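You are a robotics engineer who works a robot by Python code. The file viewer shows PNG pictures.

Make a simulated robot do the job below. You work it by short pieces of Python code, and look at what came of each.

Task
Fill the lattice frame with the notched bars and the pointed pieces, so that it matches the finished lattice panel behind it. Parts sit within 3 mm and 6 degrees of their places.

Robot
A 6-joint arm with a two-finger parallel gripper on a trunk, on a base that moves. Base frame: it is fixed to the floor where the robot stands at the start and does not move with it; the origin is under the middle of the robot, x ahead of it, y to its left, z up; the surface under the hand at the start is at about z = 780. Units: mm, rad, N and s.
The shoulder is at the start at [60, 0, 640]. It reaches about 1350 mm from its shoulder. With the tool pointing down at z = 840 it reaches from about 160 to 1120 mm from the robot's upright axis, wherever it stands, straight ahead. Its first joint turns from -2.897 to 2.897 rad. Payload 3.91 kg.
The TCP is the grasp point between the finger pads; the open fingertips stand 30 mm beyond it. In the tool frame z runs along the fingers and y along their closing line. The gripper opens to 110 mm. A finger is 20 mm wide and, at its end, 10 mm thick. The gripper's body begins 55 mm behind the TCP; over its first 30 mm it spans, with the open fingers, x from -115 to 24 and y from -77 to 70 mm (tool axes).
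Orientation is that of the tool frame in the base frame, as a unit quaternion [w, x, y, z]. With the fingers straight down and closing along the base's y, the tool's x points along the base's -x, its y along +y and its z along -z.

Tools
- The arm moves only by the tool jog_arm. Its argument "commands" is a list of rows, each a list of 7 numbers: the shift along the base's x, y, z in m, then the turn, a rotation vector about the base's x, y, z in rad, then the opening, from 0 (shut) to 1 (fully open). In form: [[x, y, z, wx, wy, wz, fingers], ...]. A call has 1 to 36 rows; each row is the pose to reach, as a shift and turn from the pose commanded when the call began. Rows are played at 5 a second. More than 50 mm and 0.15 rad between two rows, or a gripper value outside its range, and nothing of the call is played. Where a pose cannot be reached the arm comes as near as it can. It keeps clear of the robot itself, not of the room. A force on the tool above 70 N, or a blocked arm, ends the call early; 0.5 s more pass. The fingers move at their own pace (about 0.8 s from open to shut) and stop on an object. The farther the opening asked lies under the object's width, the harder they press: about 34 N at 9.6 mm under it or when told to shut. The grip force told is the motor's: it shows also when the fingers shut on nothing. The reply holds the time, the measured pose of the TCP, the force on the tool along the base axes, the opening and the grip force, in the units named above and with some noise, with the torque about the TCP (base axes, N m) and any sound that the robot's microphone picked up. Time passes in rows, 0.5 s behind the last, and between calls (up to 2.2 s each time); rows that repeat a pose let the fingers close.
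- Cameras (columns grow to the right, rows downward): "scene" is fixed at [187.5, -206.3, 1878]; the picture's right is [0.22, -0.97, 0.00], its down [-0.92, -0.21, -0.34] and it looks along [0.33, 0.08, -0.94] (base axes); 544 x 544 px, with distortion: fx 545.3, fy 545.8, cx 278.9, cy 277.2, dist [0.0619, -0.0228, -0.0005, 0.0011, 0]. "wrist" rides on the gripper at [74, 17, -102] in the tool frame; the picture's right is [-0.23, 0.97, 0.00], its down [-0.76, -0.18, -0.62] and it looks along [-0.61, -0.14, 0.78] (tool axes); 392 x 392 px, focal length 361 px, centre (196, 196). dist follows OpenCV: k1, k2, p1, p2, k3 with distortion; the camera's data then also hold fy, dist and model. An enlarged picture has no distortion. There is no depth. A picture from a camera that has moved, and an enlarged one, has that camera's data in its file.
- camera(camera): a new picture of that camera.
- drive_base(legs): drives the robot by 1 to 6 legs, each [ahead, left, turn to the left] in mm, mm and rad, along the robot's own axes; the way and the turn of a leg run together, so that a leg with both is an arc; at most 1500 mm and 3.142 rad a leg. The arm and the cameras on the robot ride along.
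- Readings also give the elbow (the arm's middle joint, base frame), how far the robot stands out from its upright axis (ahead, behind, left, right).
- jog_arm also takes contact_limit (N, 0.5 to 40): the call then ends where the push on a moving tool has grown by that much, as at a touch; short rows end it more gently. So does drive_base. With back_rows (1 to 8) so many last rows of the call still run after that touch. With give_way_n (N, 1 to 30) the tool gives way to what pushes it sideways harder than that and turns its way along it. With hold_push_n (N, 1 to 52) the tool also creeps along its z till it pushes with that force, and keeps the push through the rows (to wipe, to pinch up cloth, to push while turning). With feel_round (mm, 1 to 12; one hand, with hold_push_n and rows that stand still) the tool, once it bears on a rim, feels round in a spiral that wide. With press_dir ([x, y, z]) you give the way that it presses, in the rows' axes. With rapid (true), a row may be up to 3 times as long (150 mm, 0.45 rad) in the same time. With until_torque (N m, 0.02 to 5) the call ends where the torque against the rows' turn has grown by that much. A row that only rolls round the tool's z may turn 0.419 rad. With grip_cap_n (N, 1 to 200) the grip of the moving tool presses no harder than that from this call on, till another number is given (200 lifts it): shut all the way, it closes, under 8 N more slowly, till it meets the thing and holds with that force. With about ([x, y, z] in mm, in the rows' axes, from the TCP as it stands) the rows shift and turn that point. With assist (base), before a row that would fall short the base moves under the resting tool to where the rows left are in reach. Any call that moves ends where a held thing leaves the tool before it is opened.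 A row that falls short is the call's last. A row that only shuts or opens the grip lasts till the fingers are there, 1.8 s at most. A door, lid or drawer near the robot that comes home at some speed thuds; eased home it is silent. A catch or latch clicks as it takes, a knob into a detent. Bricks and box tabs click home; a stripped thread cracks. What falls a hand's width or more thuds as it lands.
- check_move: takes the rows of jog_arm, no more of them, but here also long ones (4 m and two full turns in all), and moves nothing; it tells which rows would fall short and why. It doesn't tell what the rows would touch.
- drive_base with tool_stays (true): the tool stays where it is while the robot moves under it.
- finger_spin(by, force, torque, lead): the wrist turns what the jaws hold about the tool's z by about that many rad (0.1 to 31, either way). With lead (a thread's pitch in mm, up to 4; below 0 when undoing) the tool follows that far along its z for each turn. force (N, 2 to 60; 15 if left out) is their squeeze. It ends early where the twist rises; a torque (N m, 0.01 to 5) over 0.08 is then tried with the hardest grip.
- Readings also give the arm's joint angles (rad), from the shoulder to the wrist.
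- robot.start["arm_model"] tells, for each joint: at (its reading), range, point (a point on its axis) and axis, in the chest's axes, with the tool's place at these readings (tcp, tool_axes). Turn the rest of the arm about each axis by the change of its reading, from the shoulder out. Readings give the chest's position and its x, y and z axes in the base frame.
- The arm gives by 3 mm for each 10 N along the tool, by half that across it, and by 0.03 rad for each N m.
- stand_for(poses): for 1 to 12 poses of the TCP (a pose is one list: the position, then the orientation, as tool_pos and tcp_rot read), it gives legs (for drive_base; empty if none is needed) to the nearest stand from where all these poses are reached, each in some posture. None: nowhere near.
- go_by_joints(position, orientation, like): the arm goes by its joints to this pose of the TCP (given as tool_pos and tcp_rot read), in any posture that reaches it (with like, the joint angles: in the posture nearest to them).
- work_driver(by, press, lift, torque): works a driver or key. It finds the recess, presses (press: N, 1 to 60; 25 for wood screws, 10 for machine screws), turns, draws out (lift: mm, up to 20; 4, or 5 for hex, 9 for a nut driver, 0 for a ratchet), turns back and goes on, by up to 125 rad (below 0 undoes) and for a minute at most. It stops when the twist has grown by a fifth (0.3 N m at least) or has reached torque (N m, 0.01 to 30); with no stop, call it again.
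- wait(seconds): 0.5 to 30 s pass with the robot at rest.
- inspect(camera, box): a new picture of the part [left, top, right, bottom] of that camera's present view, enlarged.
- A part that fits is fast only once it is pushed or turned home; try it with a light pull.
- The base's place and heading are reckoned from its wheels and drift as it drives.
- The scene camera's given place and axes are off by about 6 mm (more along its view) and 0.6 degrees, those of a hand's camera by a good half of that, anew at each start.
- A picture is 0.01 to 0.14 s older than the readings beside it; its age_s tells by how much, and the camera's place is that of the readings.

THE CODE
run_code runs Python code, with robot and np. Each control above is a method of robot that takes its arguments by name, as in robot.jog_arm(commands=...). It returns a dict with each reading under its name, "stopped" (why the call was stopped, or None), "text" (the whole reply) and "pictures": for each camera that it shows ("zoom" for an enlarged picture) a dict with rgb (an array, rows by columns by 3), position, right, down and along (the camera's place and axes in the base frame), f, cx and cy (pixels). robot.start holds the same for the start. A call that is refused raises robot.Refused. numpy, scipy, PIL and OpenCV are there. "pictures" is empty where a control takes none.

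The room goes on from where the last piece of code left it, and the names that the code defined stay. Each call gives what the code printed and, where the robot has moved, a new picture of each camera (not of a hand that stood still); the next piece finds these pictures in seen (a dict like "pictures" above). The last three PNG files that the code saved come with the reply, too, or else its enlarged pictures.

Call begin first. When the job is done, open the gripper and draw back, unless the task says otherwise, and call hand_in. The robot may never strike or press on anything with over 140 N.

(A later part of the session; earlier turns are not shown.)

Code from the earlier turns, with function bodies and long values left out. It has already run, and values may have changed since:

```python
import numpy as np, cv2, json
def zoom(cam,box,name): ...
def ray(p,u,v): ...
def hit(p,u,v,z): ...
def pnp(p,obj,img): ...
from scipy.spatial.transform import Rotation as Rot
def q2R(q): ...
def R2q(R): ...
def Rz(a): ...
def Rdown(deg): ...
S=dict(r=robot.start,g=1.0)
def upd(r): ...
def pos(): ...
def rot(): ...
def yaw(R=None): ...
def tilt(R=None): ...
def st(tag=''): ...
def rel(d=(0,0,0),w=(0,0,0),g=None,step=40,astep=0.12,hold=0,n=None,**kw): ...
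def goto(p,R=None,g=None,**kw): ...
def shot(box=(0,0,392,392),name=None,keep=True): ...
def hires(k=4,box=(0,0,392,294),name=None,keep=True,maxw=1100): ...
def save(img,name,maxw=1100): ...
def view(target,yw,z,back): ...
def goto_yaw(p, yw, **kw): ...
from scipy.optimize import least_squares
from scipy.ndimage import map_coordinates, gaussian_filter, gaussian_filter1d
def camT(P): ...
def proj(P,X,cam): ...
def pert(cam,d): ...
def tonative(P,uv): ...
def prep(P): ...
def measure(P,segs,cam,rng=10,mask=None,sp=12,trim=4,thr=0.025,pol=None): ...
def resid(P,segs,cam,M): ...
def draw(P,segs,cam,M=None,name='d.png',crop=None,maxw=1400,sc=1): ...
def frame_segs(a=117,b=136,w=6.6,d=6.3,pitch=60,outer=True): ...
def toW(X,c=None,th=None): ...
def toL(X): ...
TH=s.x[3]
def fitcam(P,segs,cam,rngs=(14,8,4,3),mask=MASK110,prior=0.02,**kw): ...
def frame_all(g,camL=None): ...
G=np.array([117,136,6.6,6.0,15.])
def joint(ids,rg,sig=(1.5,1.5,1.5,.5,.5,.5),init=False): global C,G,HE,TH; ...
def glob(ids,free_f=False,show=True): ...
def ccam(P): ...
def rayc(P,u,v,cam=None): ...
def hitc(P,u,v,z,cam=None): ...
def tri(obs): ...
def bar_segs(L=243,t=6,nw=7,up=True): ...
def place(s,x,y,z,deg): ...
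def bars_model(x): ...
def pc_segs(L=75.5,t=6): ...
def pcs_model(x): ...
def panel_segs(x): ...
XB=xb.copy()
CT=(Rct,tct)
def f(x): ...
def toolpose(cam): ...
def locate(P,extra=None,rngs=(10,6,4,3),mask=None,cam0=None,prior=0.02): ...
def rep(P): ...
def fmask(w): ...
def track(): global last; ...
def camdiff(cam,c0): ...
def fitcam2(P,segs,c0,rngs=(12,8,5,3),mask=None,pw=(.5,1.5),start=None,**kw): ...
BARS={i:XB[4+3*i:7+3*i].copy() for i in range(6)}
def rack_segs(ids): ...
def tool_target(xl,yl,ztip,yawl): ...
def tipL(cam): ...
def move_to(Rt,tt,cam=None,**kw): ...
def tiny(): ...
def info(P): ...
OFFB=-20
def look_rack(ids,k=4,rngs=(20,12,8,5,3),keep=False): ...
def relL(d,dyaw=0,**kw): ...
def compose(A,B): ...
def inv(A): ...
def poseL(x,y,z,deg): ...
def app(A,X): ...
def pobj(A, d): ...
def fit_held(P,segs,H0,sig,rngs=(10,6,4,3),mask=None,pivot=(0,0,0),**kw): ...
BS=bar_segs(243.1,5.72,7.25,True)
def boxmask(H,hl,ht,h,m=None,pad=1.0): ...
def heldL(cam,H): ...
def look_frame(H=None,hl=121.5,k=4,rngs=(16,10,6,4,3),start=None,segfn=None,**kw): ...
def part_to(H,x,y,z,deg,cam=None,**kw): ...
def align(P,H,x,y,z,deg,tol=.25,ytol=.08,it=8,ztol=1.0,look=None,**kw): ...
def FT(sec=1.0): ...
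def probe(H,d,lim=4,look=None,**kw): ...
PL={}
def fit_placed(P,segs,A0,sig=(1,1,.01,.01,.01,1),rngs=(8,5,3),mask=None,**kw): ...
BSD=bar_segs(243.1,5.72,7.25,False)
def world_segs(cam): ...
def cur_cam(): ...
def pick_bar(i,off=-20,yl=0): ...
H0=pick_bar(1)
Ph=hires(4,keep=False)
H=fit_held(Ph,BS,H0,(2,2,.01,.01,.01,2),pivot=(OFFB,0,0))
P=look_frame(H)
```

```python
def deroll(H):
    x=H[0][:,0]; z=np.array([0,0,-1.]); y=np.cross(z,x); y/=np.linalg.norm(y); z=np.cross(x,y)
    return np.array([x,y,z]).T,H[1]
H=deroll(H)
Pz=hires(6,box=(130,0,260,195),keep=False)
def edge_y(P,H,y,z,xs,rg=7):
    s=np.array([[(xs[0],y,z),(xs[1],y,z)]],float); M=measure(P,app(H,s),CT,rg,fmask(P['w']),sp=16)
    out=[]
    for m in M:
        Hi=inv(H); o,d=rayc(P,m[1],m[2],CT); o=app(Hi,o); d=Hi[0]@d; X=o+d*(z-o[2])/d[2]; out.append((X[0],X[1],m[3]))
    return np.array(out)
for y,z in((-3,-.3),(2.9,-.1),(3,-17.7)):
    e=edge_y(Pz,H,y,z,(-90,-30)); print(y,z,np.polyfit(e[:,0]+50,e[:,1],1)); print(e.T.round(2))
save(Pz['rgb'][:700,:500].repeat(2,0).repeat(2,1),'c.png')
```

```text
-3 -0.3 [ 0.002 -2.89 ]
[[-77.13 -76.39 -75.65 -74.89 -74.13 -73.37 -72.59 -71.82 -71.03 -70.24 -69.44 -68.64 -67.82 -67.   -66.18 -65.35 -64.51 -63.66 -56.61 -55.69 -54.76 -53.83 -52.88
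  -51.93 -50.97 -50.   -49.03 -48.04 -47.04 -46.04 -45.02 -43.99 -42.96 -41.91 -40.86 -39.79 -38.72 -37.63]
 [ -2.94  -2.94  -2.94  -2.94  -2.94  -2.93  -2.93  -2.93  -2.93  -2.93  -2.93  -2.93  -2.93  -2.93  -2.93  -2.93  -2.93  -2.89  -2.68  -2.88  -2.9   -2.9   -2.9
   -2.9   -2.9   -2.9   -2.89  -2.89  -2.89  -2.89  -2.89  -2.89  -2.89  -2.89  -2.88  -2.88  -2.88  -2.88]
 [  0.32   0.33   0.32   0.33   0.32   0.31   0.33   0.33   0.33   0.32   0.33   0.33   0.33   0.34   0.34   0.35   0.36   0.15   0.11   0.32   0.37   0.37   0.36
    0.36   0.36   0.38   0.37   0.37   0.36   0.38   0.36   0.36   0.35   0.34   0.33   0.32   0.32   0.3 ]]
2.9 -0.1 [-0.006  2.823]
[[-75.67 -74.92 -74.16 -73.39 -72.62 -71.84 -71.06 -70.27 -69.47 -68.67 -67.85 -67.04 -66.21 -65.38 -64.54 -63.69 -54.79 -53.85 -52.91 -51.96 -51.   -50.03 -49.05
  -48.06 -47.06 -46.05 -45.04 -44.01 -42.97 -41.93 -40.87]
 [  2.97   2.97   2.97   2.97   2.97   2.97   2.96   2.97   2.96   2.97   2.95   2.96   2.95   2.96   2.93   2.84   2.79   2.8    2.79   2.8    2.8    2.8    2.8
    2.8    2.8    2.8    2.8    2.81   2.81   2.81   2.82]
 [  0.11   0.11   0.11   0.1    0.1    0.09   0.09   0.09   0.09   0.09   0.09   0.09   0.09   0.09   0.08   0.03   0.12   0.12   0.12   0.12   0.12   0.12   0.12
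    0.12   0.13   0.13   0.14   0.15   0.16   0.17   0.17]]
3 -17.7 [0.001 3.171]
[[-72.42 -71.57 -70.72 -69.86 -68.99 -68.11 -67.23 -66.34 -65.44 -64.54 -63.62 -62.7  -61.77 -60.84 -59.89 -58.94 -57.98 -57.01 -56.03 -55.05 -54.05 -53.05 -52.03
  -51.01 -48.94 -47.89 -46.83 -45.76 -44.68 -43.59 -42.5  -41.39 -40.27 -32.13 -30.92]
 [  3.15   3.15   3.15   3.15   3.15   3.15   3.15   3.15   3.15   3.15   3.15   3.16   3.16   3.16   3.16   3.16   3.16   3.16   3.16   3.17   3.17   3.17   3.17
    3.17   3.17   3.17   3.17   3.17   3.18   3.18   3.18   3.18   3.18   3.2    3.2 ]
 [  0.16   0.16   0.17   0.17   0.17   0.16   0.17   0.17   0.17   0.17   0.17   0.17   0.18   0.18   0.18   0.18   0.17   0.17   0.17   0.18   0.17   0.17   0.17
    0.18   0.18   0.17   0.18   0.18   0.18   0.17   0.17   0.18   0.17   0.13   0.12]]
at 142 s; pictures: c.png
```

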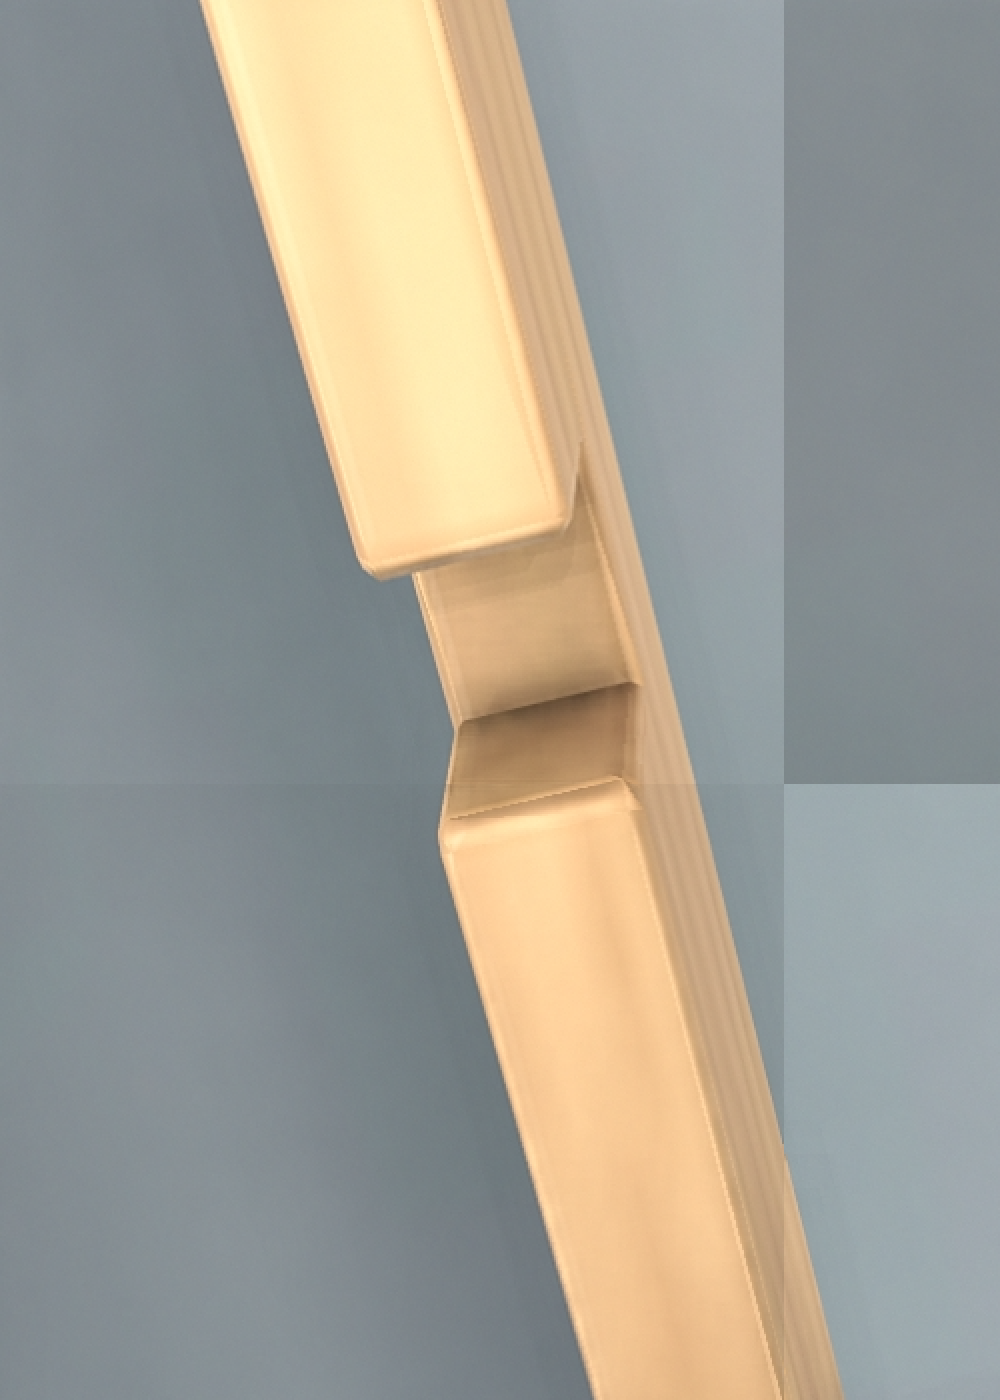

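```python
HS_UP=np.array([[(-95,-3,-.3),(-65,-3,-.3)],[(-55,-3,-.3),(-30,-3,-.3)],[(-95,3,-17.7),(-30,3,-17.7)],[(-63.62,-2.3,0),(-63.62,2.3,0)],[(-56.38,-2.3,0),(-56.38,2.3,0)]],float)
def held_bar(H,segs=None,keepP=None):
    Pz=hires(6,box=(130,0,260,130),keep=False); S['Pz']=Pz
    return fit_held(Pz,HS_UP if segs is None else segs,deroll(H),(2,2,.01,.01,.01,2),pivot=(OFFB,0,0),rngs=(12,8,5,4))
H=held_bar(H)
def level(P,H,x,y,z,deg,it=5,ttol=.2,ytol=.15,look=None):
    look=look or look_frame
    for i in range(it):
        ey=(deg-P['hy']+180)%360-180
        if abs(P['ht'][0])<ttol and abs(P['ht'][1])<.5 and abs(ey)<ytol: break
        R,t=toolpose(P['cam']); Rt,tt=compose(poseL(x,y,z,deg),inv(H))
        w=Rot.from_matrix(Rt@R.T).as_rotvec()*(1 if i==0 else .7)
        Rn=Rot.from_rotvec(w).as_matrix()@R
        rel(toW([x,y,z])-Rn@H[1]-t,w,hold=2); P=look(H)
    return P
P=look_frame(H)
P=level(P,H,0,0,28,90)
P,ok=align(P,H,0,0,21,90); print(ok); tiny()
```

```text
held d [0.006 0.207 0.002 0.008 0.001 0.132] n 101 med 0.55 in 0.86 t [-19.17   0.76  23.25] axis [-1.    -0.005  0.009]
part [ 0.06  0.39 60.94] yaw 90.345 pitch/roll [0.29 0.78] n 299 med 0.17 in 0.99 dd [-1.1  0.2  0.2 -0.   0.1  0. ]
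part [-1.14 -1.06 28.47] yaw 90.293 pitch/roll [-0.05 -0.2 ] n 197 med 0.19 in 0.89 dd [ 0.9 -0.6 -0.7 -0.2  0.2 -0.1]
part [-0.13 -0.68 27.02] yaw 89.787 pitch/roll [ 0.01 -0.14] n 194 med 0.20 in 0.90 dd [-0.2  0.1  0.7  0.1 -0.   0.2]
part [ 1.12  0.25 28.59] yaw 89.792 pitch/roll [-0.01 -0.19] n 202 med 0.20 in 0.89 dd [ 0.4 -0.2  0.3  0.1  0.5  0.1]
part [ 0.44  0.83 26.99] yaw 90.318 pitch/roll [-0.04  0.39] n 198 med 0.21 in 0.91 dd [-0.2  0.5  0.6  0.1 -0.   0.5]
part [-0.76 -0.29 28.25] yaw 89.795 pitch/roll [-0.44 -0.13] n 200 med 0.19 in 0.91 dd [-0.3 -0.7  0.4  0.2  0.1  0.2]
part [ 0.1   0.13 21.22] yaw 89.812 pitch/roll [-0.45 -0.05] n 189 med 0.20 in 0.90 dd [ 0.4  0.2 -0.5 -0.4  0.3  0. ]
part [-0.49  0.57 21.07] yaw 90.330 pitch/roll [-0.4  -0.03] n 186 med 0.20 in 0.91 dd [ 0.5  0.3 -0.1 -0.1  0.1  0.2]
part [ 0.24  0.12 20.74] yaw 90.313 pitch/roll [-0.42 -0.1 ] n 187 med 0.19 in 0.91 dd [ 1.   0.6 -0.1 -0.   0.3  0.4]
part [ 0.04 -0.36 21.32] yaw 89.793 pitch/roll [-0.36  0.03] n 185 med 0.20 in 0.91 dd [-0.2  0.1 -0.6 -0.1  0.   0.3]
part [ 0.59  0.36 20.97] yaw 89.807 pitch/roll [-0.35  0.02] n 191 med 0.20 in 0.90 dd [-0.8 -0.4 -0.2  0.2  0.1 -0.1]
part [ 0.57  0.35 20.99] yaw 89.805 pitch/roll [-0.35  0.01] n 191 med 0.19 in 0.92 dd [-0.8 -0.4 -0.2  0.2  0.1 -0. ]
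part [-0.88 -0.43 20.74] yaw 90.332 pitch/roll [-0.32  0.05] n 185 med 0.17 in 0.91 dd [ 1.3  0.1  0.9  0.2  0.2 -0. ]
part [ 0.63 -0.57 21.38] yaw 89.795 pitch/roll [-0.23 -0.35] n 190 med 0.19 in 0.89 dd [ 0.3  0.4  0.5 -0.2  0.2 -0.1]
False
at 151 s; pictures: scene, wrist, t.png
```

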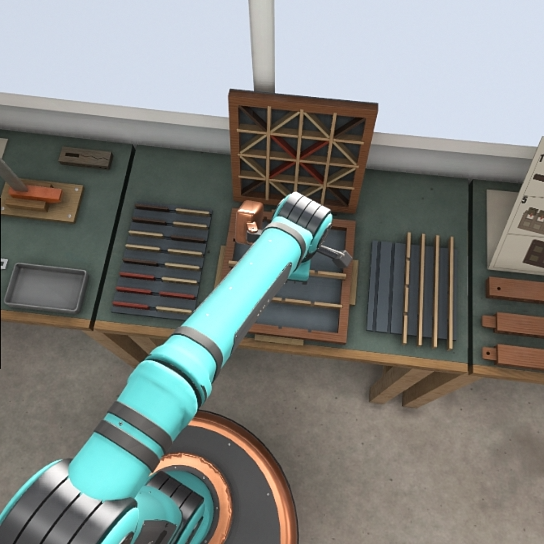

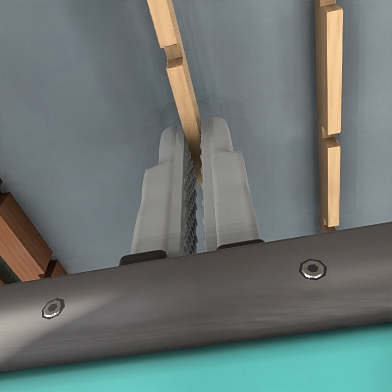

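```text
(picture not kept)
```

```python
relL((0,0,10),hold=1)
for a,b in((2,-1.8),(8,-8),(-15,15),(5.2,-5.2)):
    rel(w=(0,0,np.radians(a)),hold=1); rel(w=(0,0,np.radians(b)),hold=2); print(a,b,end=' '); P=look_frame(H); print(S['r']['joint angles'])
    if abs(P['hy']-90)<.08: break
tiny()
```

```text
2 -1.8 part [ 1.   -0.3  31.58] yaw 90.394 pitch/roll [-0.18 -0.18] n 207 med 0.17 in 0.90 dd [-0.8 -0.4  0.6  0.   0.3  0. ]
[0.304, -0.038, 0.0, 2.016, 0.007, 1.159, -1.99]
8 -8 part [-0.01 -0.87 30.63] yaw 90.350 pitch/roll [-0.03  0.05] n 200 med 0.20 in 0.90 dd [ 0.3 -0.5 -0.2 -0.   0.3  0.2]
[0.307, -0.037, 0.0, 2.018, 0.009, 1.161, -1.991]
-15 15 part [-0.23 -0.32 31.46] yaw 89.950 pitch/roll [-0.21 -0.09] n 204 med 0.19 in 0.91 dd [-0.2 -0.2  1.   0.  -0.  -0.2]
[0.305, -0.04, 0.0, 2.019, 0.007, 1.159, -1.983]
at 157 s; pictures: scene, wrist, t.png
```

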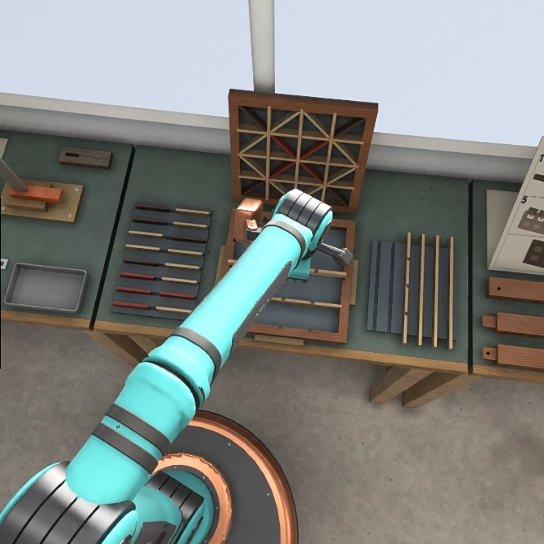

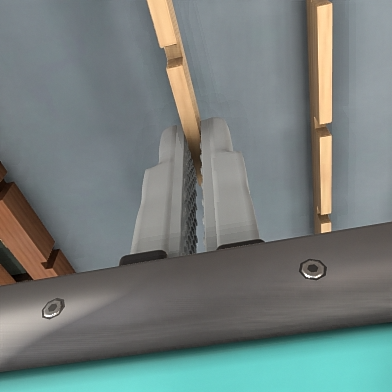

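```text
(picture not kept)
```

```python
P,ok=align(P,H,0,0,20.5,90,tol=.35,ytol=.6); print(ok)
def enter(P,H,x,y,zend=15.5,step=1.3,look=None,n=8):
    look=look or look_frame
    for i in range(n):
        e=np.array([x,y])-P['hp'][:2]
        relL((*(e*.4),-step),hold=1); F,T=FT(); print('F',F.round(1),'T',T.round(2),end=' '); P=look(H); P['F']=F;P['T']=T
        if F[2]>1.5 or np.hypot(*T[:2])>.14: return P,False
        if P['hp'][2]<zend: return P,True
    return P,False
P,ok=enter(P,H,0,0); print(ok); tiny()
```

```text
part [-0.57  0.27 19.44] yaw 89.902 pitch/roll [-0.19 -0.1 ] n 185 med 0.16 in 0.88 dd [ 0.2  0.2  0.3 -0.   0.1  0.1]
part [ 0.16 -0.22 20.22] yaw 89.894 pitch/roll [-0.2  -0.13] n 185 med 0.15 in 0.90 dd [-0.6  0.1  0.2 -0.  -0.3 -0.2]
True
F [-0.1  0.   0. ] T [-0.03 -0.06  0.02] part [-0.17  0.14 18.98] yaw 89.894 pitch/roll [-0.21 -0.15] n 185 med 0.17 in 0.94 dd [ 0.1 -0.4  0.1 -0.1 -0.1 -0. ]
F [-0.1  0.3 -0.3] T [ 0.02 -0.01  0.01] part [ 0.32 -0.05 18.4 ] yaw 89.889 pitch/roll [-0.2  -0.13] n 179 med 0.22 in 0.94 dd [ 0.   0.8 -0.4 -0.2 -0.2 -0.3]
F [-0.6  0.3  0.4] T [0.16 0.   0.07] part [ 0.92  0.37 17.47] yaw 89.946 pitch/roll [-0.1  -0.04] n 182 med 0.20 in 0.91 dd [ 0.6 -0.1  0.8 -0.   0.1 -0.1]
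False
at 163 s; pictures: scene, wrist, t.png
```

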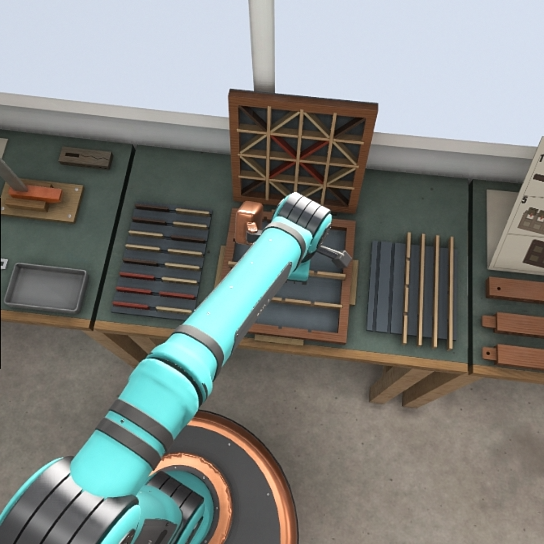

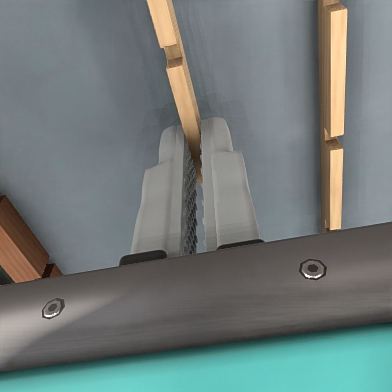

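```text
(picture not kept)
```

```python
relL((-.7,-.3,0),hold=1); F,T=FT(); print('F',F.round(1),'T',T.round(2),end=' '); P=look_frame(H)
if np.hypot(*T[:2])<.1:
    P,ok=enter(P,H,0,0); print(ok)
tiny()
```

```text
F [ 0.   0.1 -0.2] T [-0.01  0.   -0.03] part [-0.36 -0.18 17.08] yaw 89.898 pitch/roll [-0.22 -0.17] n 179 med 0.14 in 0.93 dd [ 0.2  1.4  0.4 -0.4 -0.1  0.2]
F [-0.  -0.1 -0.3] T [0.01 0.02 0.03] part [ 0.28  0.29 15.85] yaw 89.932 pitch/roll [-0.23 -0.14] n 177 med 0.13 in 0.92 dd [-1.1 -0.   0.7 -0.3 -0.   0. ]
F [-0.   0.1  0.3] T [ 0.02 -0.02  0.  ] part [-0.18  0.06 14.22] yaw 89.901 pitch/roll [-0.18 -0.14] n 174 med 0.14 in 0.92 dd [-0.1 -0.1  0.6  0.1  0.1  0.1]
True
at 168 s; pictures: scene, wrist, t.png
```

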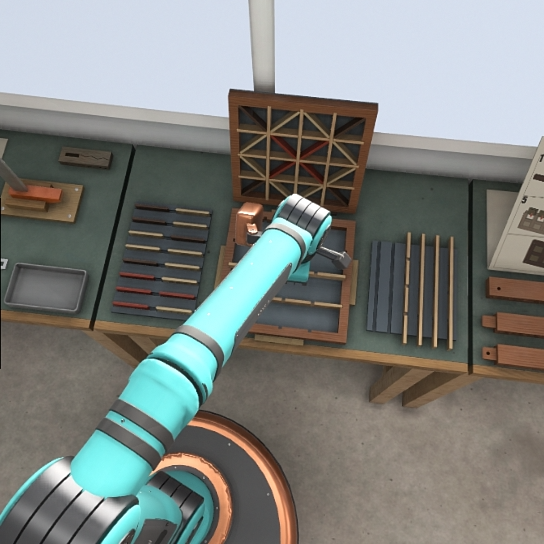

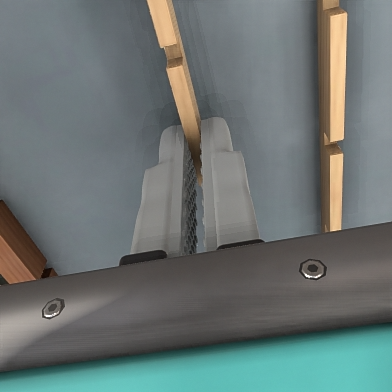

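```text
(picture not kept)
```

```python
P=probe(H,(0,0,-7))
if not P['stop']: P=probe(H,(-P['hp'][0]*.4,-P['hp'][1]*.4,1.2-P['hp'][2]))
if not P['stop']:
    P,ok=align(P,H,0,0,.6,90,tol=.25,ytol=1,ztol=.9,it=5); print(ok)
    P=probe(H,(0,0,-P['hp'][2]-.5))
tiny()
```

```text
stop False F [ 0.1  0.2 -0.1] T [0.   0.01 0.03] part [-0.03  0.44  7.55] yaw 89.881 pitch/roll [-0.17 -0.17] n 165 med 0.15 in 0.88 dd [ 0.1  0.1  0.6  0.1 -0.1  0.1]
stop False F [ 0.3  0.6 -0.2] T [-0.03  0.01  0.02] part [-0.12 -0.41  0.85] yaw 89.911 pitch/roll [-0.17 -0.15] n 152 med 0.13 in 0.87 dd [-0.5  0.5  0.7 -0.2  0.  -0.1]
part [ 0.49 -0.23  0.79] yaw 89.986 pitch/roll [-0.21 -0.03] n 152 med 0.14 in 0.86 dd [-0.2 -0.6  0.1 -0.2  0.2 -0. ]
part [0.21 0.2  0.52] yaw 89.904 pitch/roll [-0.21 -0.05] n 151 med 0.14 in 0.82 dd [-0.2 -0.6  0.1 -0.2  0.2  0. ]
True
stop False F [-0.   0.   1.2] T [0.17 0.02 0.05] part [-0.26  0.53 -0.36] yaw 89.946 pitch/roll [-0.23 -0.15] n 148 med 0.12 in 0.85 dd [-0.3 -0.3 -0.9 -0.2  0.5  0.3]
at 175 s; pictures: scene, wrist, t.png
```

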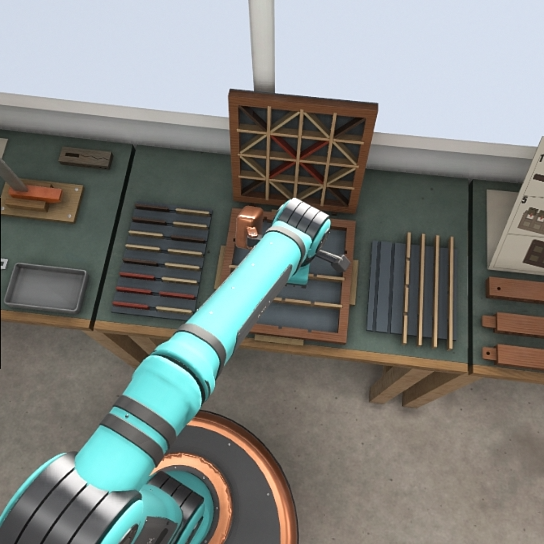

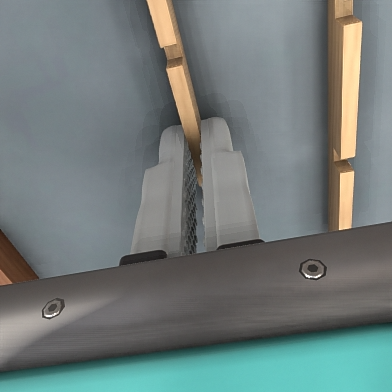

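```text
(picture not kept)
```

```python
H=held_bar(H); P=look_frame(H)
P,ok=align(P,H,0,0,.2,90,tol=.22,ytol=1,ztol=.6,it=8); print(ok)
rel(g=16/110,hold=3); st()
rel((0,0,25),contact_limit=6); rel((0,0,80),hold=2); st()
P=look_frame(segfn=lambda c:toW(frame_all(G,toL(c[1]))))
fit_placed(P,BS,poseL(-60,0,0,90)); PL[1]=fit_placed(P,BS,poseL(0,0,0,90))
draw(P,world_segs(P['cam']),P['cam'],None,'d1.png',maxw=900);
```

```text
held d [-0.04  -0.057 -0.001 -0.007 -0.001  0.003] n 101 med 0.39 in 0.98 t [-19.13   0.71  23.26] axis [-1.    -0.005  0.009]
part [-0.2   0.49 -0.35] yaw 89.948 pitch/roll [-0.23 -0.17] n 149 med 0.11 in 0.85 dd [-0.3 -0.3 -0.9 -0.2  0.5  0.3]
part [-0.33  0.02 -0.4 ] yaw 89.980 pitch/roll [-0.26 -0.23] n 150 med 0.13 in 0.86 dd [-0.1 -0.3 -0.9 -0.2  0.4  0.2]
part [ 0.48 -0.5   0.55] yaw 89.955 pitch/roll [-0.16 -0.11] n 152 med 0.11 in 0.87 dd [-0.6 -0.6  0.6 -0.1 -0.1 -0.3]
part [ 0.21 -0.29  0.34] yaw 89.891 pitch/roll [-0.2  -0.09] n 151 med 0.14 in 0.83 dd [-0.   0.2 -0.9 -0.3  0.4 -0.1]
part [ 0.22 -0.31  0.4 ] yaw 89.900 pitch/roll [-0.2  -0.08] n 151 med 0.13 in 0.82 dd [ 0.   0.2 -1.  -0.3  0.5 -0.1]
part [-0.11  0.06  0.15] yaw 89.942 pitch/roll [-0.21 -0.08] n 148 med 0.15 in 0.83 dd [-0.1  0.2 -1.  -0.3  0.5 -0.1]
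True
 t 179.8 p [ 581.  -163.   820.5] yaw 95.84 tilt [0.145 0.332] F [-0.4, -0.1, 0.8] T [-0.01, 0.01, -0.02] w 16.2 gf 0.0 stop None
 t 182.1 p [ 581.1 -163.2  925.1] yaw 95.84 tilt [0.23  0.255] F [0.5, 0.5, 0.4] T [-0.02, 0.0, 0.01] w 16.2 gf 0.0 stop None
tip [ -1.24 -20.67  93.58] yaw 90.211 tilt [0.14 0.28] n 361 med 0.13 in 0.95 dd [ 1.5 -0.3 -0.3  0.4  0.2  0.3]
placed [-60.07   0.01   0.    90.01] n 91 med 0.17
placed [-0.22  0.23 -0.   90.  ] n 75 med 0.05
at 182 s; pictures: scene, wrist, d1.png
```

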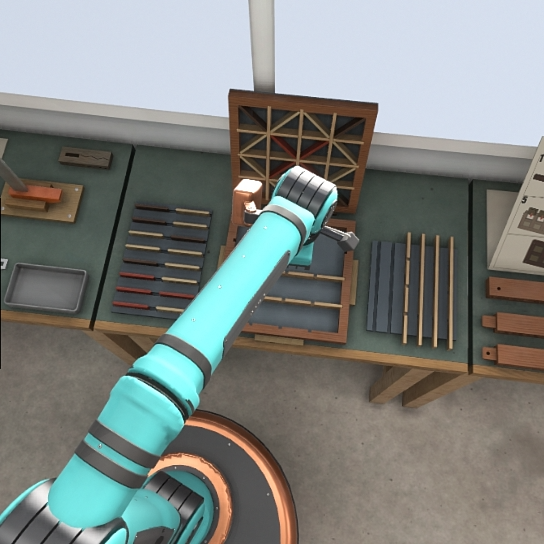

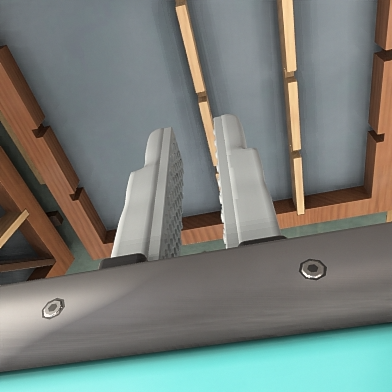

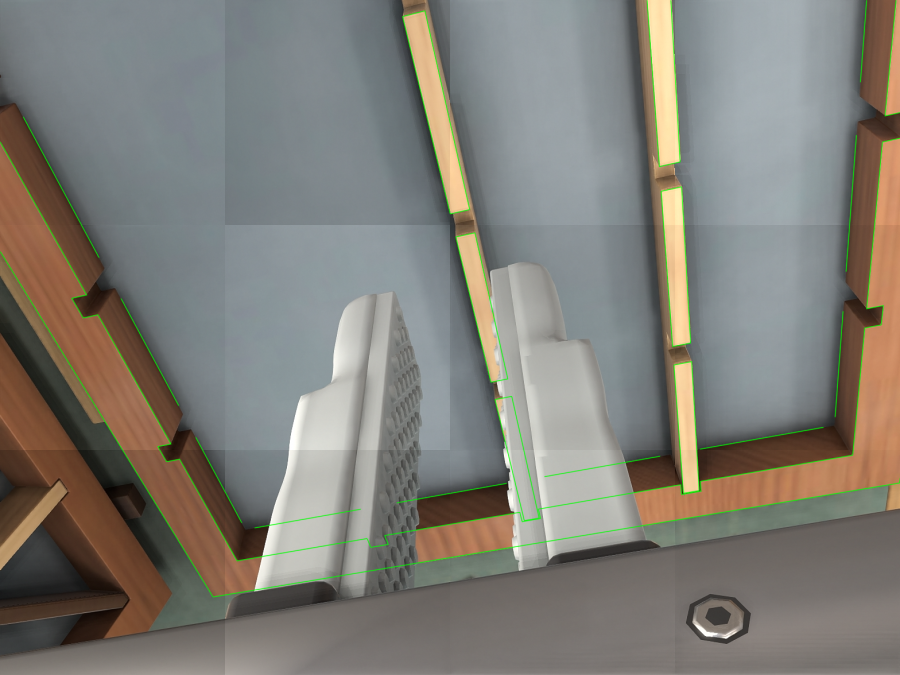

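```python
def pick_bar(i,off=-20,yl=0,extra=None):
    ids=[j for j in range(i,6)]
    b=BARS[i]; gx,gy=b[0]+off,b[1]+off*np.sin(np.radians(b[2]))
    Rt,tt=tool_target(gx,gy,80,b[2]+yl+.25); move_to(Rt,tt,g=18/110,hold=1)
    Rt,tt=tool_target(gx,gy,20,b[2]+yl+.25); move_to(Rt,tt,hold=2)
    P=look_rack(ids); assert np.mean(abs(P['res'])<.8)>.6
    p,yw,tl=tipL(P['cam']); ey=(b[2]+yl+.25-yw+180)%360-180
    if abs(ey)>.35 or abs(tl).max()>.4:
        Rt,tt=tool_target(gx,gy,4,b[2]+yl+.25); move_to(Rt,tt,P['cam'],hold=2)
    else: relL(np.array([gx,gy,4])-p,hold=2)
    P=look_rack(ids); p=tipL(P['cam'])[0]; assert abs(p[1]-gy)<2.5
    r=relL(np.array([gx,gy,-9.5])-p,contact_limit=5,hold=2); assert not r['stopped'],r['stopped']
    P=look_rack(ids)
    for _ in range(3):
        p=tipL(P['cam'])[0]
        if abs(p[1]-gy)<.45: break
        relL((0,(gy-p[1])*.9,0),hold=2); P=look_rack(ids)
    S['Pa']=P
    rel(g=0,hold=5); st()
    Pb=hires(4,keep=False); fitcam2(Pb,rack_segs(ids[1:]),P['cam'],rngs=(12,8,5,3),mask=fmask(Pb['w']),pw=(1,8)); info(Pb); S['Pb']=Pb
    H0=compose(inv(toolpose(Pb['cam'])),poseL(b[0],b[1],XB[3],b[2]+yl))
    r=rel((0,0,12),contact_limit=8); assert not r['stopped'],r['stopped']
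    rel((0,0,70),hold=2); st()
    return H0
H0=pick_bar(2)
part_to(H0,-20,-60,90,45); part_to(deroll(H0),60,0,50,90,hold=2); st()
H=held_bar(H0)
P=look_frame(H); draw(P,np.concatenate([P['segs'],app(compose(toolpose(P['cam']),H),HS_UP)]),P['cam'],None,'d1.png',maxw=900);
```

```text
tip [ -18.41 -249.59   21.49] yaw 0.617 tilt [-0.17  0.21] n 447 med 0.20 in 0.98 dd [-0.2 -1.  -0.4  0.2  0.3  0.1]
tip [ -18.24 -249.47    3.2 ] yaw 0.618 tilt [-0.16  0.19] n 428 med 0.26 in 0.97 dd [-0.7 -0.3 -0.4 -0.1  0.2 -0.2]
tip [ -19.44 -249.26   -9.34] yaw 0.612 tilt [-0.21  0.17] n 410 med 0.27 in 0.89 dd [-0.5 -0.9  0.1  0.1  0.3 -0.3]
tip [ -19.42 -249.25   -9.27] yaw 0.615 tilt [-0.21  0.17] n 411 med 0.28 in 0.89 dd [-0.4 -0.9  0.   0.1  0.3 -0.3]
tip [ -19.43 -249.25   -9.26] yaw 0.613 tilt [-0.2   0.16] n 411 med 0.27 in 0.89 dd [-0.4 -0.9  0.1  0.1  0.3 -0.3]
tip [ -19.7  -250.27   -9.82] yaw 0.614 tilt [-0.21  0.16] n 407 med 0.26 in 0.89 dd [ 0.3 -0.5 -0.   0.1  0.2 -0.1]
 t 192.3 p [ 587.9 -395.3  821.1] yaw 5.96 tilt [-0.241  0.217] F [-0.8, 0.2, 0.6] T [0.0, 0.04, 0.07] w 4.9 gf 33.8 stop None
tip [ -19.53 -249.95   -9.34] yaw 0.425 tilt [-0.12  0.17] n 308 med 0.41 in 0.74 dd [ 0.5  0.1 -0.4 -0.3 -0.3  0.6]
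 t 194.8 p [ 585.8 -395.8  902.7] yaw 5.73 tilt [-0.126  0.223] F [0.3, -0.5, -0.2] T [0.0, -0.02, 0.01] w 4.9 gf 33.7 stop None
 t 198.7 p [ 641.2 -158.4  870.6] yaw 96.16 tilt [0.153 0.171] F [-0.7, -1.0, 0.1] T [-0.01, 0.02, 0.01] w 4.9 gf 33.3 stop None
held d [-0.035 -0.363 -0.001 -0.004 -0.001 -0.246] n 103 med 0.79 in 0.51 t [-20.02   0.46  23.81] axis [-1.    -0.01  -0.002]
part [59.8  -1.08 48.84] yaw 89.791 pitch/roll [ 0.38 -0.22] n 319 med 0.29 in 0.96 dd [ 0.1  0.   0.3 -0.5 -0.1 -0.5]
at 199 s; pictures: scene, wrist, d1.png
```

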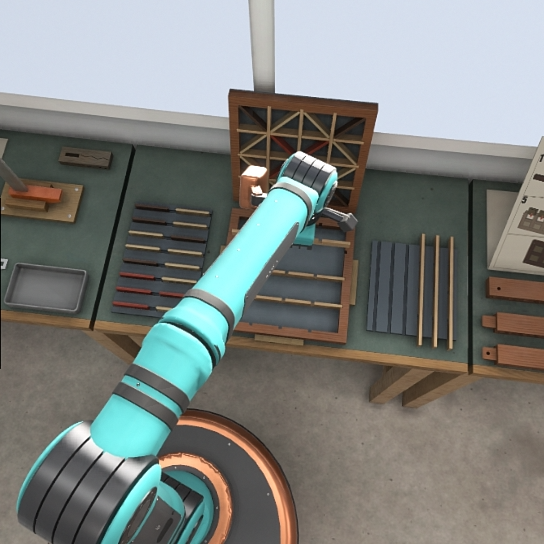

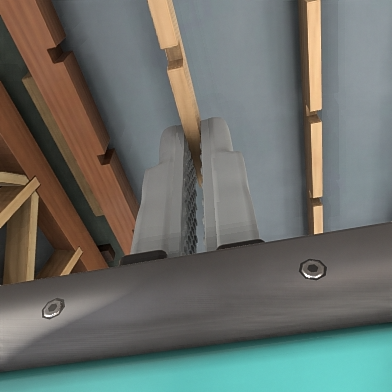

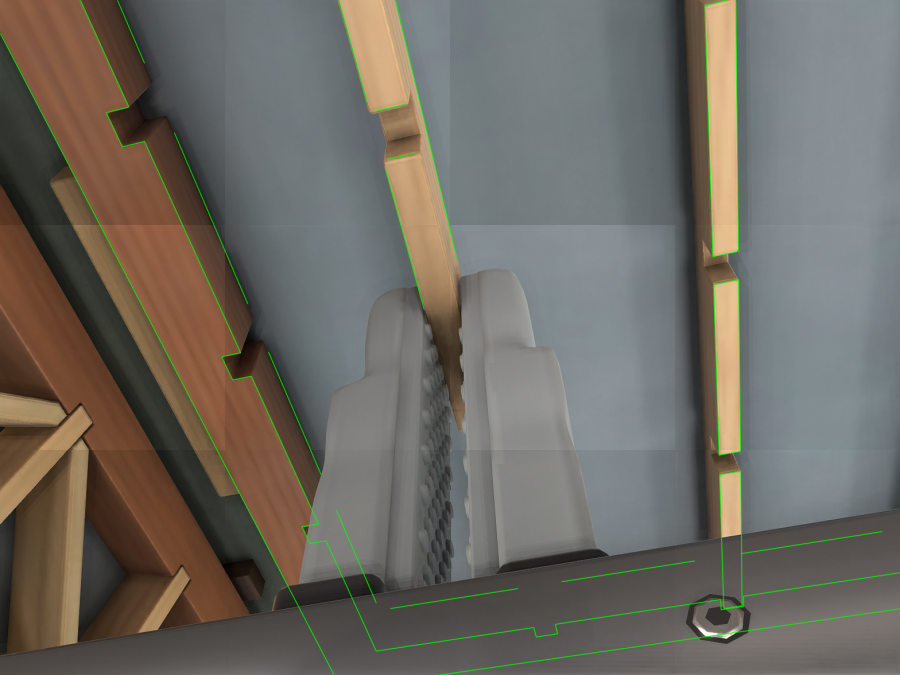

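```python
def held_bar(H,segs=None):
    Pz=hires(6,box=(130,0,260,130),keep=False); S['Pz']=Pz
    return fit_held(Pz,HS_UP if segs is None else segs,deroll(H),(2,2,.01,.6,.01,2),pivot=(OFFB,0,0),rngs=(12,8,5,4))
H=held_bar(H)
for y,z in((-3,-.3),(3,-17.7)):
    e=edge_y(S['Pz'],H,y,z,(-90,-30)); e=e[(e[:,0]<-65)|(e[:,0]>-54)]; print(y,z,np.polyfit(e[:,0]+50,e[:,1],1)*[1000,1],e[::4,1].round(2))
print(H)
P=look_frame(H); tiny()
```

```text
held d [ 0.     0.12  -0.    -0.326 -0.     0.112] n 104 med 0.48 in 0.79 t [-20.03   0.62  23.81] axis [-1.    -0.008 -0.002]
-3 -0.3 [-2.889 -3.047] [-3.   -2.99 -2.97 -2.96 -3.03 -3.14 -3.12 -3.1 ]
3 -17.7 [2.701 3.02 ] [2.96 2.97 2.98 3.02 3.04 3.07]
(array([[-1.   , -0.008,  0.002],
       [-0.008,  1.   ,  0.006],
       [-0.002,  0.006, -1.   ]]), array([-20.026,   0.616,  23.814]))
part [59.64 -1.08 48.84] yaw 89.903 pitch/roll [ 0.38 -0.54] n 319 med 0.29 in 0.96 dd [ 0.1  0.   0.3 -0.5 -0.1 -0.5]
at 199 s; pictures: t.png
```

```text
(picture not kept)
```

```python
def chroma(P):
    Q={k:v for k,v in P.items() if k!='L'}
    x=P['rgb'].astype(np.float32); c=gaussian_filter(x[...,0]-x[...,2],1.0)+300
    Q['L']=np.log(np.repeat(c[...,None],3,2)); return Q
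Q=chroma(S['Pz'])
def edge_y(P,H,y,z,xs,rg=7):
    s=np.array([[(xs[0],y,z),(xs[1],y,z)]],float); M=measure(P,app(H,s),CT,rg,fmask(P['w']),sp=16,thr=.01)
    out=[]
    for m in M:
        Hi=inv(H); o,d=rayc(P,m[1],m[2],CT); o=app(Hi,o); d=Hi[0]@d; X=o+d*(z-o[2])/d[2]; out.append((X[0],X[1],m[3]))
    return np.array(out)
for y,z in((-3,-.3),(3,-17.7)):
    e=edge_y(Q,H,y,z,(-90,-30)); e=e[(e[:,0]<-65)|(e[:,0]>-54)]; print(y,z,np.polyfit(e[:,0]+50,e[:,1],1)*[1000,1],e[::3,1].round(2))
save(S['Pz']['rgb'][:700,:500],'c.png')
```

```text
-3 -0.3 [ 3.109 -3.147] [-3.23 -3.23 -3.22 -3.21 -3.21 -3.2  -3.15 -3.14 -3.13 -3.12 -3.11]
3 -17.7 [2.646 3.022] [2.96 2.97 2.98 3.01 3.03 3.03 3.07]
at 199 s; pictures: c.png
```

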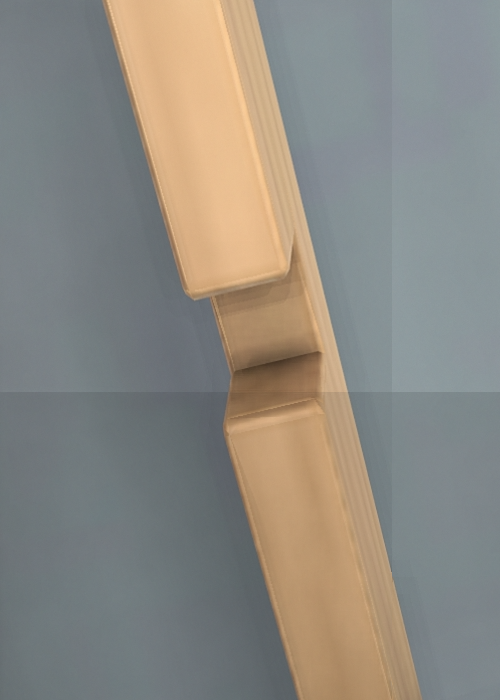

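```python
def held_bar(H,up=True):
    Pz=hires(6,box=(130,0,260,130),keep=False); S['Pz']=Pz
    sg=HS_UP[:3] if up else HS_DN
    H=fit_held(chroma(Pz),sg,deroll(H),(.001,2,.01,.6,.01,2),pivot=(OFFB,0,0),rngs=(12,8,5,4),thr=.012)
    if up: H=fit_held(Pz,HS_UP[3:],H,(2,.001,.001,.001,.001,.001),pivot=(OFFB,0,0),rngs=(10,6,4))
    return H
H=held_bar(H); P=look_frame(H)
def orient(P,H,x,y,z,deg,ytol=.1,ptol=.25,it=10,look=None,amp=12):
    look=look or look_frame
    for i in range(it):
        ey=(deg-P['hy']+180)%360-180
        if abs(ey)<ytol and abs(P['ht'][0])<ptol and abs(P['ht'][1])<.65: return P,True
        R,t=toolpose(P['cam']); Rt,tt=compose(poseL(x,y,z,deg),inv(H))
        w=Rot.from_matrix(Rt@R.T).as_rotvec()*.7
        Rn=Rot.from_rotvec(w).as_matrix()@R
        rel(toW([x,y,z])-Rn@H[1]-t,w,hold=0 if i else 2)
        if i:
            a=np.radians(amp)*(-1)**i*(.5+.5*np.random.rand()); rel(w=(0,0,a),hold=1); rel(w=(0,0,-a),hold=2)
        P=look(H)
    return P,False
P,ok=orient(P,H,60,0,33,90); print(ok)
if ok:
    P,ok=align(P,H,60,0,20.5,90,tol=.35,ytol=.6); print(ok)
    if abs(P['hy']-90)<.16: P,ok=enter(P,H,60,0); print(ok)
tiny()
```

```text
held d [ 0.    -0.069  0.     0.265  0.     0.167] n 92 med 0.04 in 1.00 t [-20.03   0.61  23.81] axis [-1.    -0.005 -0.002]
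held d [ 0.001 -0.    -0.     0.    -0.    -0.   ] n 11 med 0.49 in 0.55 t [-20.03   0.61  23.81] axis [-1.    -0.005 -0.002]
part [59.65 -1.08 48.84] yaw 90.071 pitch/roll [0.38 0.05] n 319 med 0.29 in 0.97 dd [ 0.1  0.   0.3 -0.5 -0.1 -0.4]
part [60.36  0.31 33.62] yaw 90.010 pitch/roll [-0.06  0.06] n 329 med 0.33 in 0.86 dd [-0.7 -2.   0.3 -0.1 -0.3 -0.2]
True
part [59.81  0.   19.81] yaw 90.000 pitch/roll [-0.01  0.1 ] n 332 med 0.37 in 0.79 dd [ 0.4  0.   0.3 -0.7 -0.1 -0.2]
True
F [ 0.1  0.1 -0.2] T [ 0.01 -0.03 -0.03] part [60.3  -0.14 19.11] yaw 90.003 pitch/roll [-0.02  0.08] n 327 med 0.32 in 0.80 dd [ 0.4 -1.1  0.4 -0.5 -0.2 -0. ]
F [-0.3  0.1 -0.1] T [ 0.01  0.02 -0.02] part [59.95  0.18 17.81] yaw 90.000 pitch/roll [-0.02  0.06] n 330 med 0.34 in 0.83 dd [-0.7 -1.1  0.9 -0.3 -0.4  0.4]
F [-0.2 -0.2 -0.2] T [-0.01  0.   -0.01] part [60.69 -0.39 16.49] yaw 90.011 pitch/roll [-0.02  0.05] n 327 med 0.31 in 0.81 dd [-0.3 -1.4  0.3 -0.4 -0.3  0.2]
F [1.3 0.2 0.3] T [ 0.02 -0.05  0.05] part [59.76 -0.14 15.34] yaw 89.979 pitch/roll [-0.01 -0.02] n 331 med 0.33 in 0.80 dd [ 0.8 -0.5 -0.5 -0.4 -0.2 -0.1]
True
at 206 s; pictures: scene, wrist, t.png
```

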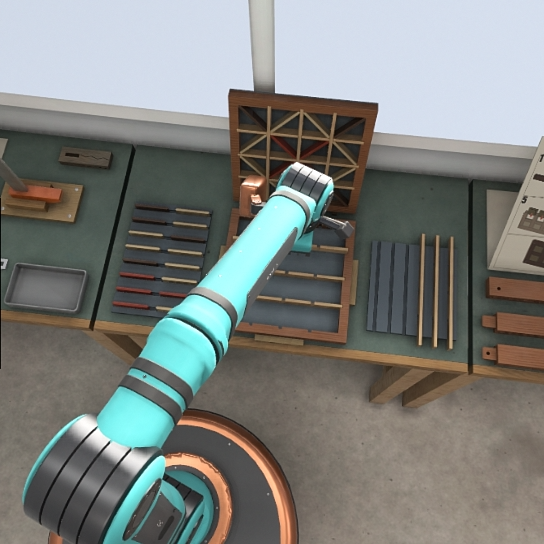

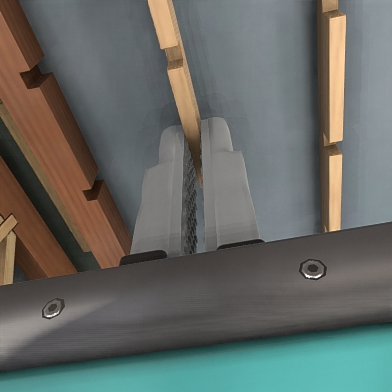

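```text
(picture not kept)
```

```python
P=probe(H,(.2,0,-7))
if not P['stop']: P=probe(H,((60.15-P['hp'][0])*.4,-P['hp'][1]*.4,1.0-P['hp'][2]))
assert not P['stop']
P,ok=align(P,H,60.15,0,.2,90,tol=.22,ytol=1,ztol=.6,it=10); print(ok,FT())
rel(g=16/110,hold=3); st()
rel((0,0,25),contact_limit=6); relL((-10,0,80),hold=2); st()
fo=lambda c:toW(frame_all(G,toL(c[1])))
P=look_frame(segfn=fo)
fit_placed(P,BS,poseL(-60,0,0,90)); fit_placed(P,BS,poseL(0,0,0,90)); PL[2]=fit_placed(P,BS,poseL(60,0,0,90))
Rt,tt=tool_target(-100,0,160,0); move_to(Rt,tt,g=1,hold=2)
P=look_frame(segfn=fo)
for i in range(3): fit_placed(P,BS,poseL(60*i-60,0,0,90))
draw(P,world_segs(P['cam']),P['cam'],None,'d1.png',maxw=1100);
```

```text
stop False F [-0.1 -0.7 -0.1] T [-0.03 -0.03 -0.01] part [60.47  0.49  8.26] yaw 90.014 pitch/roll [-0.04  0.09] n 320 med 0.40 in 0.74 dd [ 0.8 -0.2  0.7 -0.5 -0.3 -0.1]
stop False F [1.4 0.2 0.2] T [ 0.   -0.07  0.02] part [59.85 -0.47  0.71] yaw 90.033 pitch/roll [-0.09  0.2 ] n 318 med 0.39 in 0.75 dd [-1.   0.1  0.1 -0.1  0.4 -0. ]
part [60.35 -0.09  0.46] yaw 90.023 pitch/roll [-0.01  0.1 ] n 314 med 0.41 in 0.68 dd [-1.1 -1.2  0.3 -0.5 -0.2  0.1]
True (array([ 0.118,  0.169, -0.23 ]), array([-0.019,  0.012, -0.02 ]))
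 t 213.6 p [ 640.4 -157.1  821.6] yaw 96.16 tilt [ 0.094 -0.238] F [-0.4, -0.1, 0.1] T [0.02, 0.01, 0.0] w 16.0 gf 0.1 stop None
 t 216.2 p [ 631.3 -157.8  927. ] yaw 96.16 tilt [ 0.094 -0.238] F [-0.6, 0.2, 0.1] T [0.01, -0.01, 0.0] w 16.0 gf 0.0 stop None
tip [ 49.52 -19.67  96.14] yaw 90.317 tilt [ 0.21 -0.31] n 245 med 0.10 in 0.91 dd [-0.2  0.4 -0.4  0.5 -0.7 -0.3]
placed [-60.24   0.14  -0.    89.9 ] n 121 med 0.10
placed [-0.46  0.28  0.   89.89] n 118 med 0.16
placed [60.31 -0.01  0.   89.99] n 115 med 0.11
tip [-99.03  -1.66 160.56] yaw -0.054 tilt [-0.    0.22] n 486 med 0.13 in 0.97 dd [ 1.1  0.1 -0.4 -0.3  0.3  0.2]
placed [-60.01   0.06   0.    90.01] n 157 med 0.09
placed [-0.25  0.21  0.   89.97] n 132 med 0.11
placed [60.33 -0.06 -0.   90.02] n 117 med 0.12
at 220 s; pictures: scene, wrist, d1.png
```

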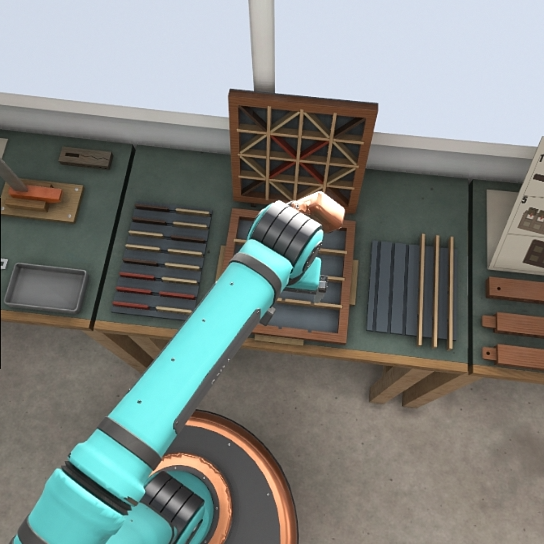

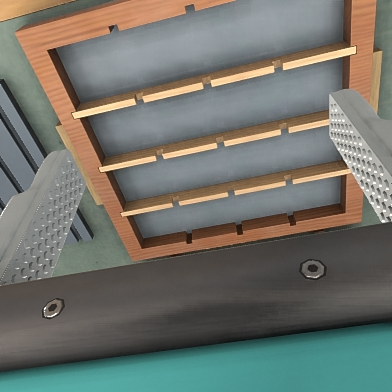

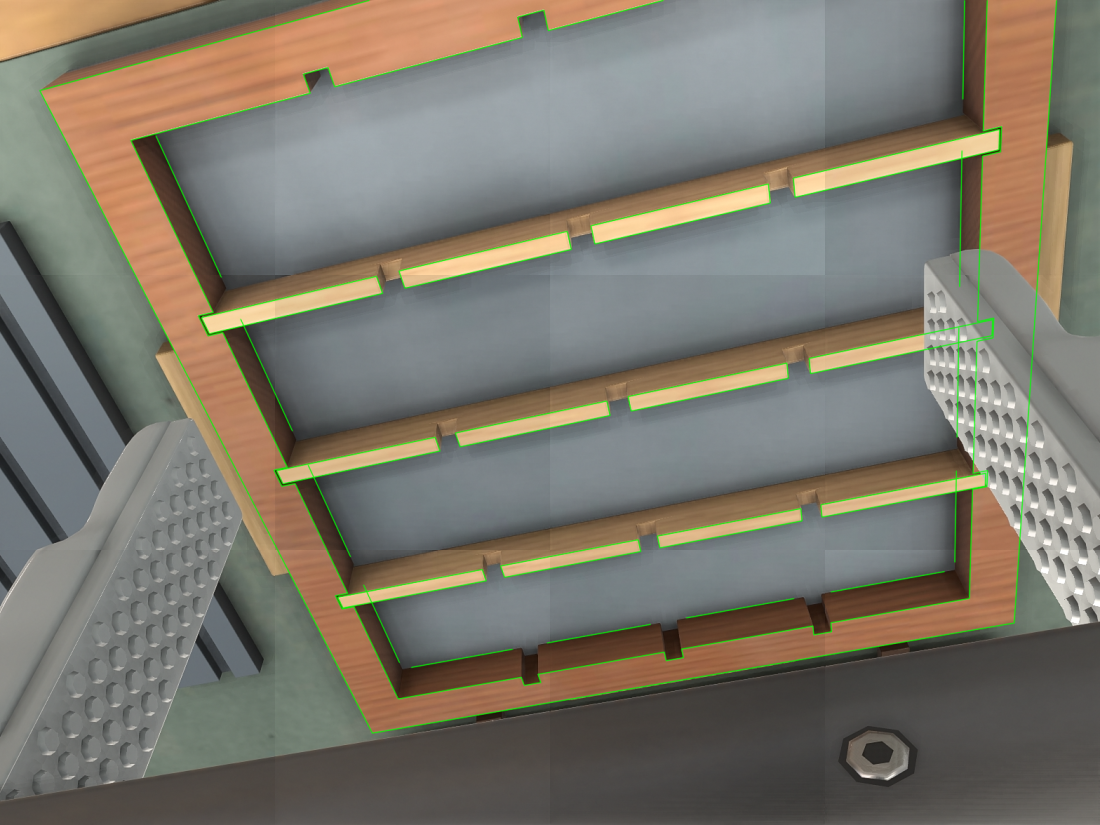

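```python
PL[0]=np.array([-60.0,.06,0,90.01]);PL[1]=np.array([-.24,.22,0,89.98]);PL[2]=np.array([60.32,-.04,0,90.01])
SN=np.array([[(c+s*3.55,sd*2.9,-9.3),(c+s*3.55,sd*2.9,-14.3)] for sd in (1,-1) for c in(-60,0,60) for s in(-1,1)],float)
def rack_segs(ids,side=None):
    side=S.get('side',1) if side is None else side
    o=[]
    for i in ids:
        s=bar_segs(243.1,5.72,7.25,i<3)
        if i>=3: s=np.concatenate([s,SN[:6] if side>0 else SN[6:]])
        o.append(toW(place(s,BARS[i][0],BARS[i][1],XB[3],BARS[i][2])))
    return np.concatenate(o)
b=BARS[3]
Rt,tt=tool_target(b[0]-20,b[1],90,b[2]+.25); move_to(Rt,tt,g=18/110,hold=2)
P=look_rack([3,4,5]); draw(P,P['segs'],P['cam'],P['M'],'d1.png',maxw=1000)
Rt,tt=tool_target(b[0]-20,b[1],15,b[2]+.25); move_to(Rt,tt,P['cam'],hold=2)
P=look_rack([3,4,5]); draw(P,P['segs'],P['cam'],P['M'],'d2.png',crop=(0,0,1100,900));
```

```text
tip [ -19.71 -278.68   90.07] yaw 0.473 tilt [-0.04 -0.23] n 290 med 0.09 in 1.00 dd [-0.4 -0.  -0.1  0.1  0.2 -0.5]
tip [ -19.82 -280.34   13.86] yaw 0.499 tilt [-0.21  0.17] n 361 med 0.18 in 0.99 dd [ 0.4 -0.1  0.2 -0.2  0.1 -0.4]
at 223 s; pictures: scene, wrist, d1.png, d2.png
```

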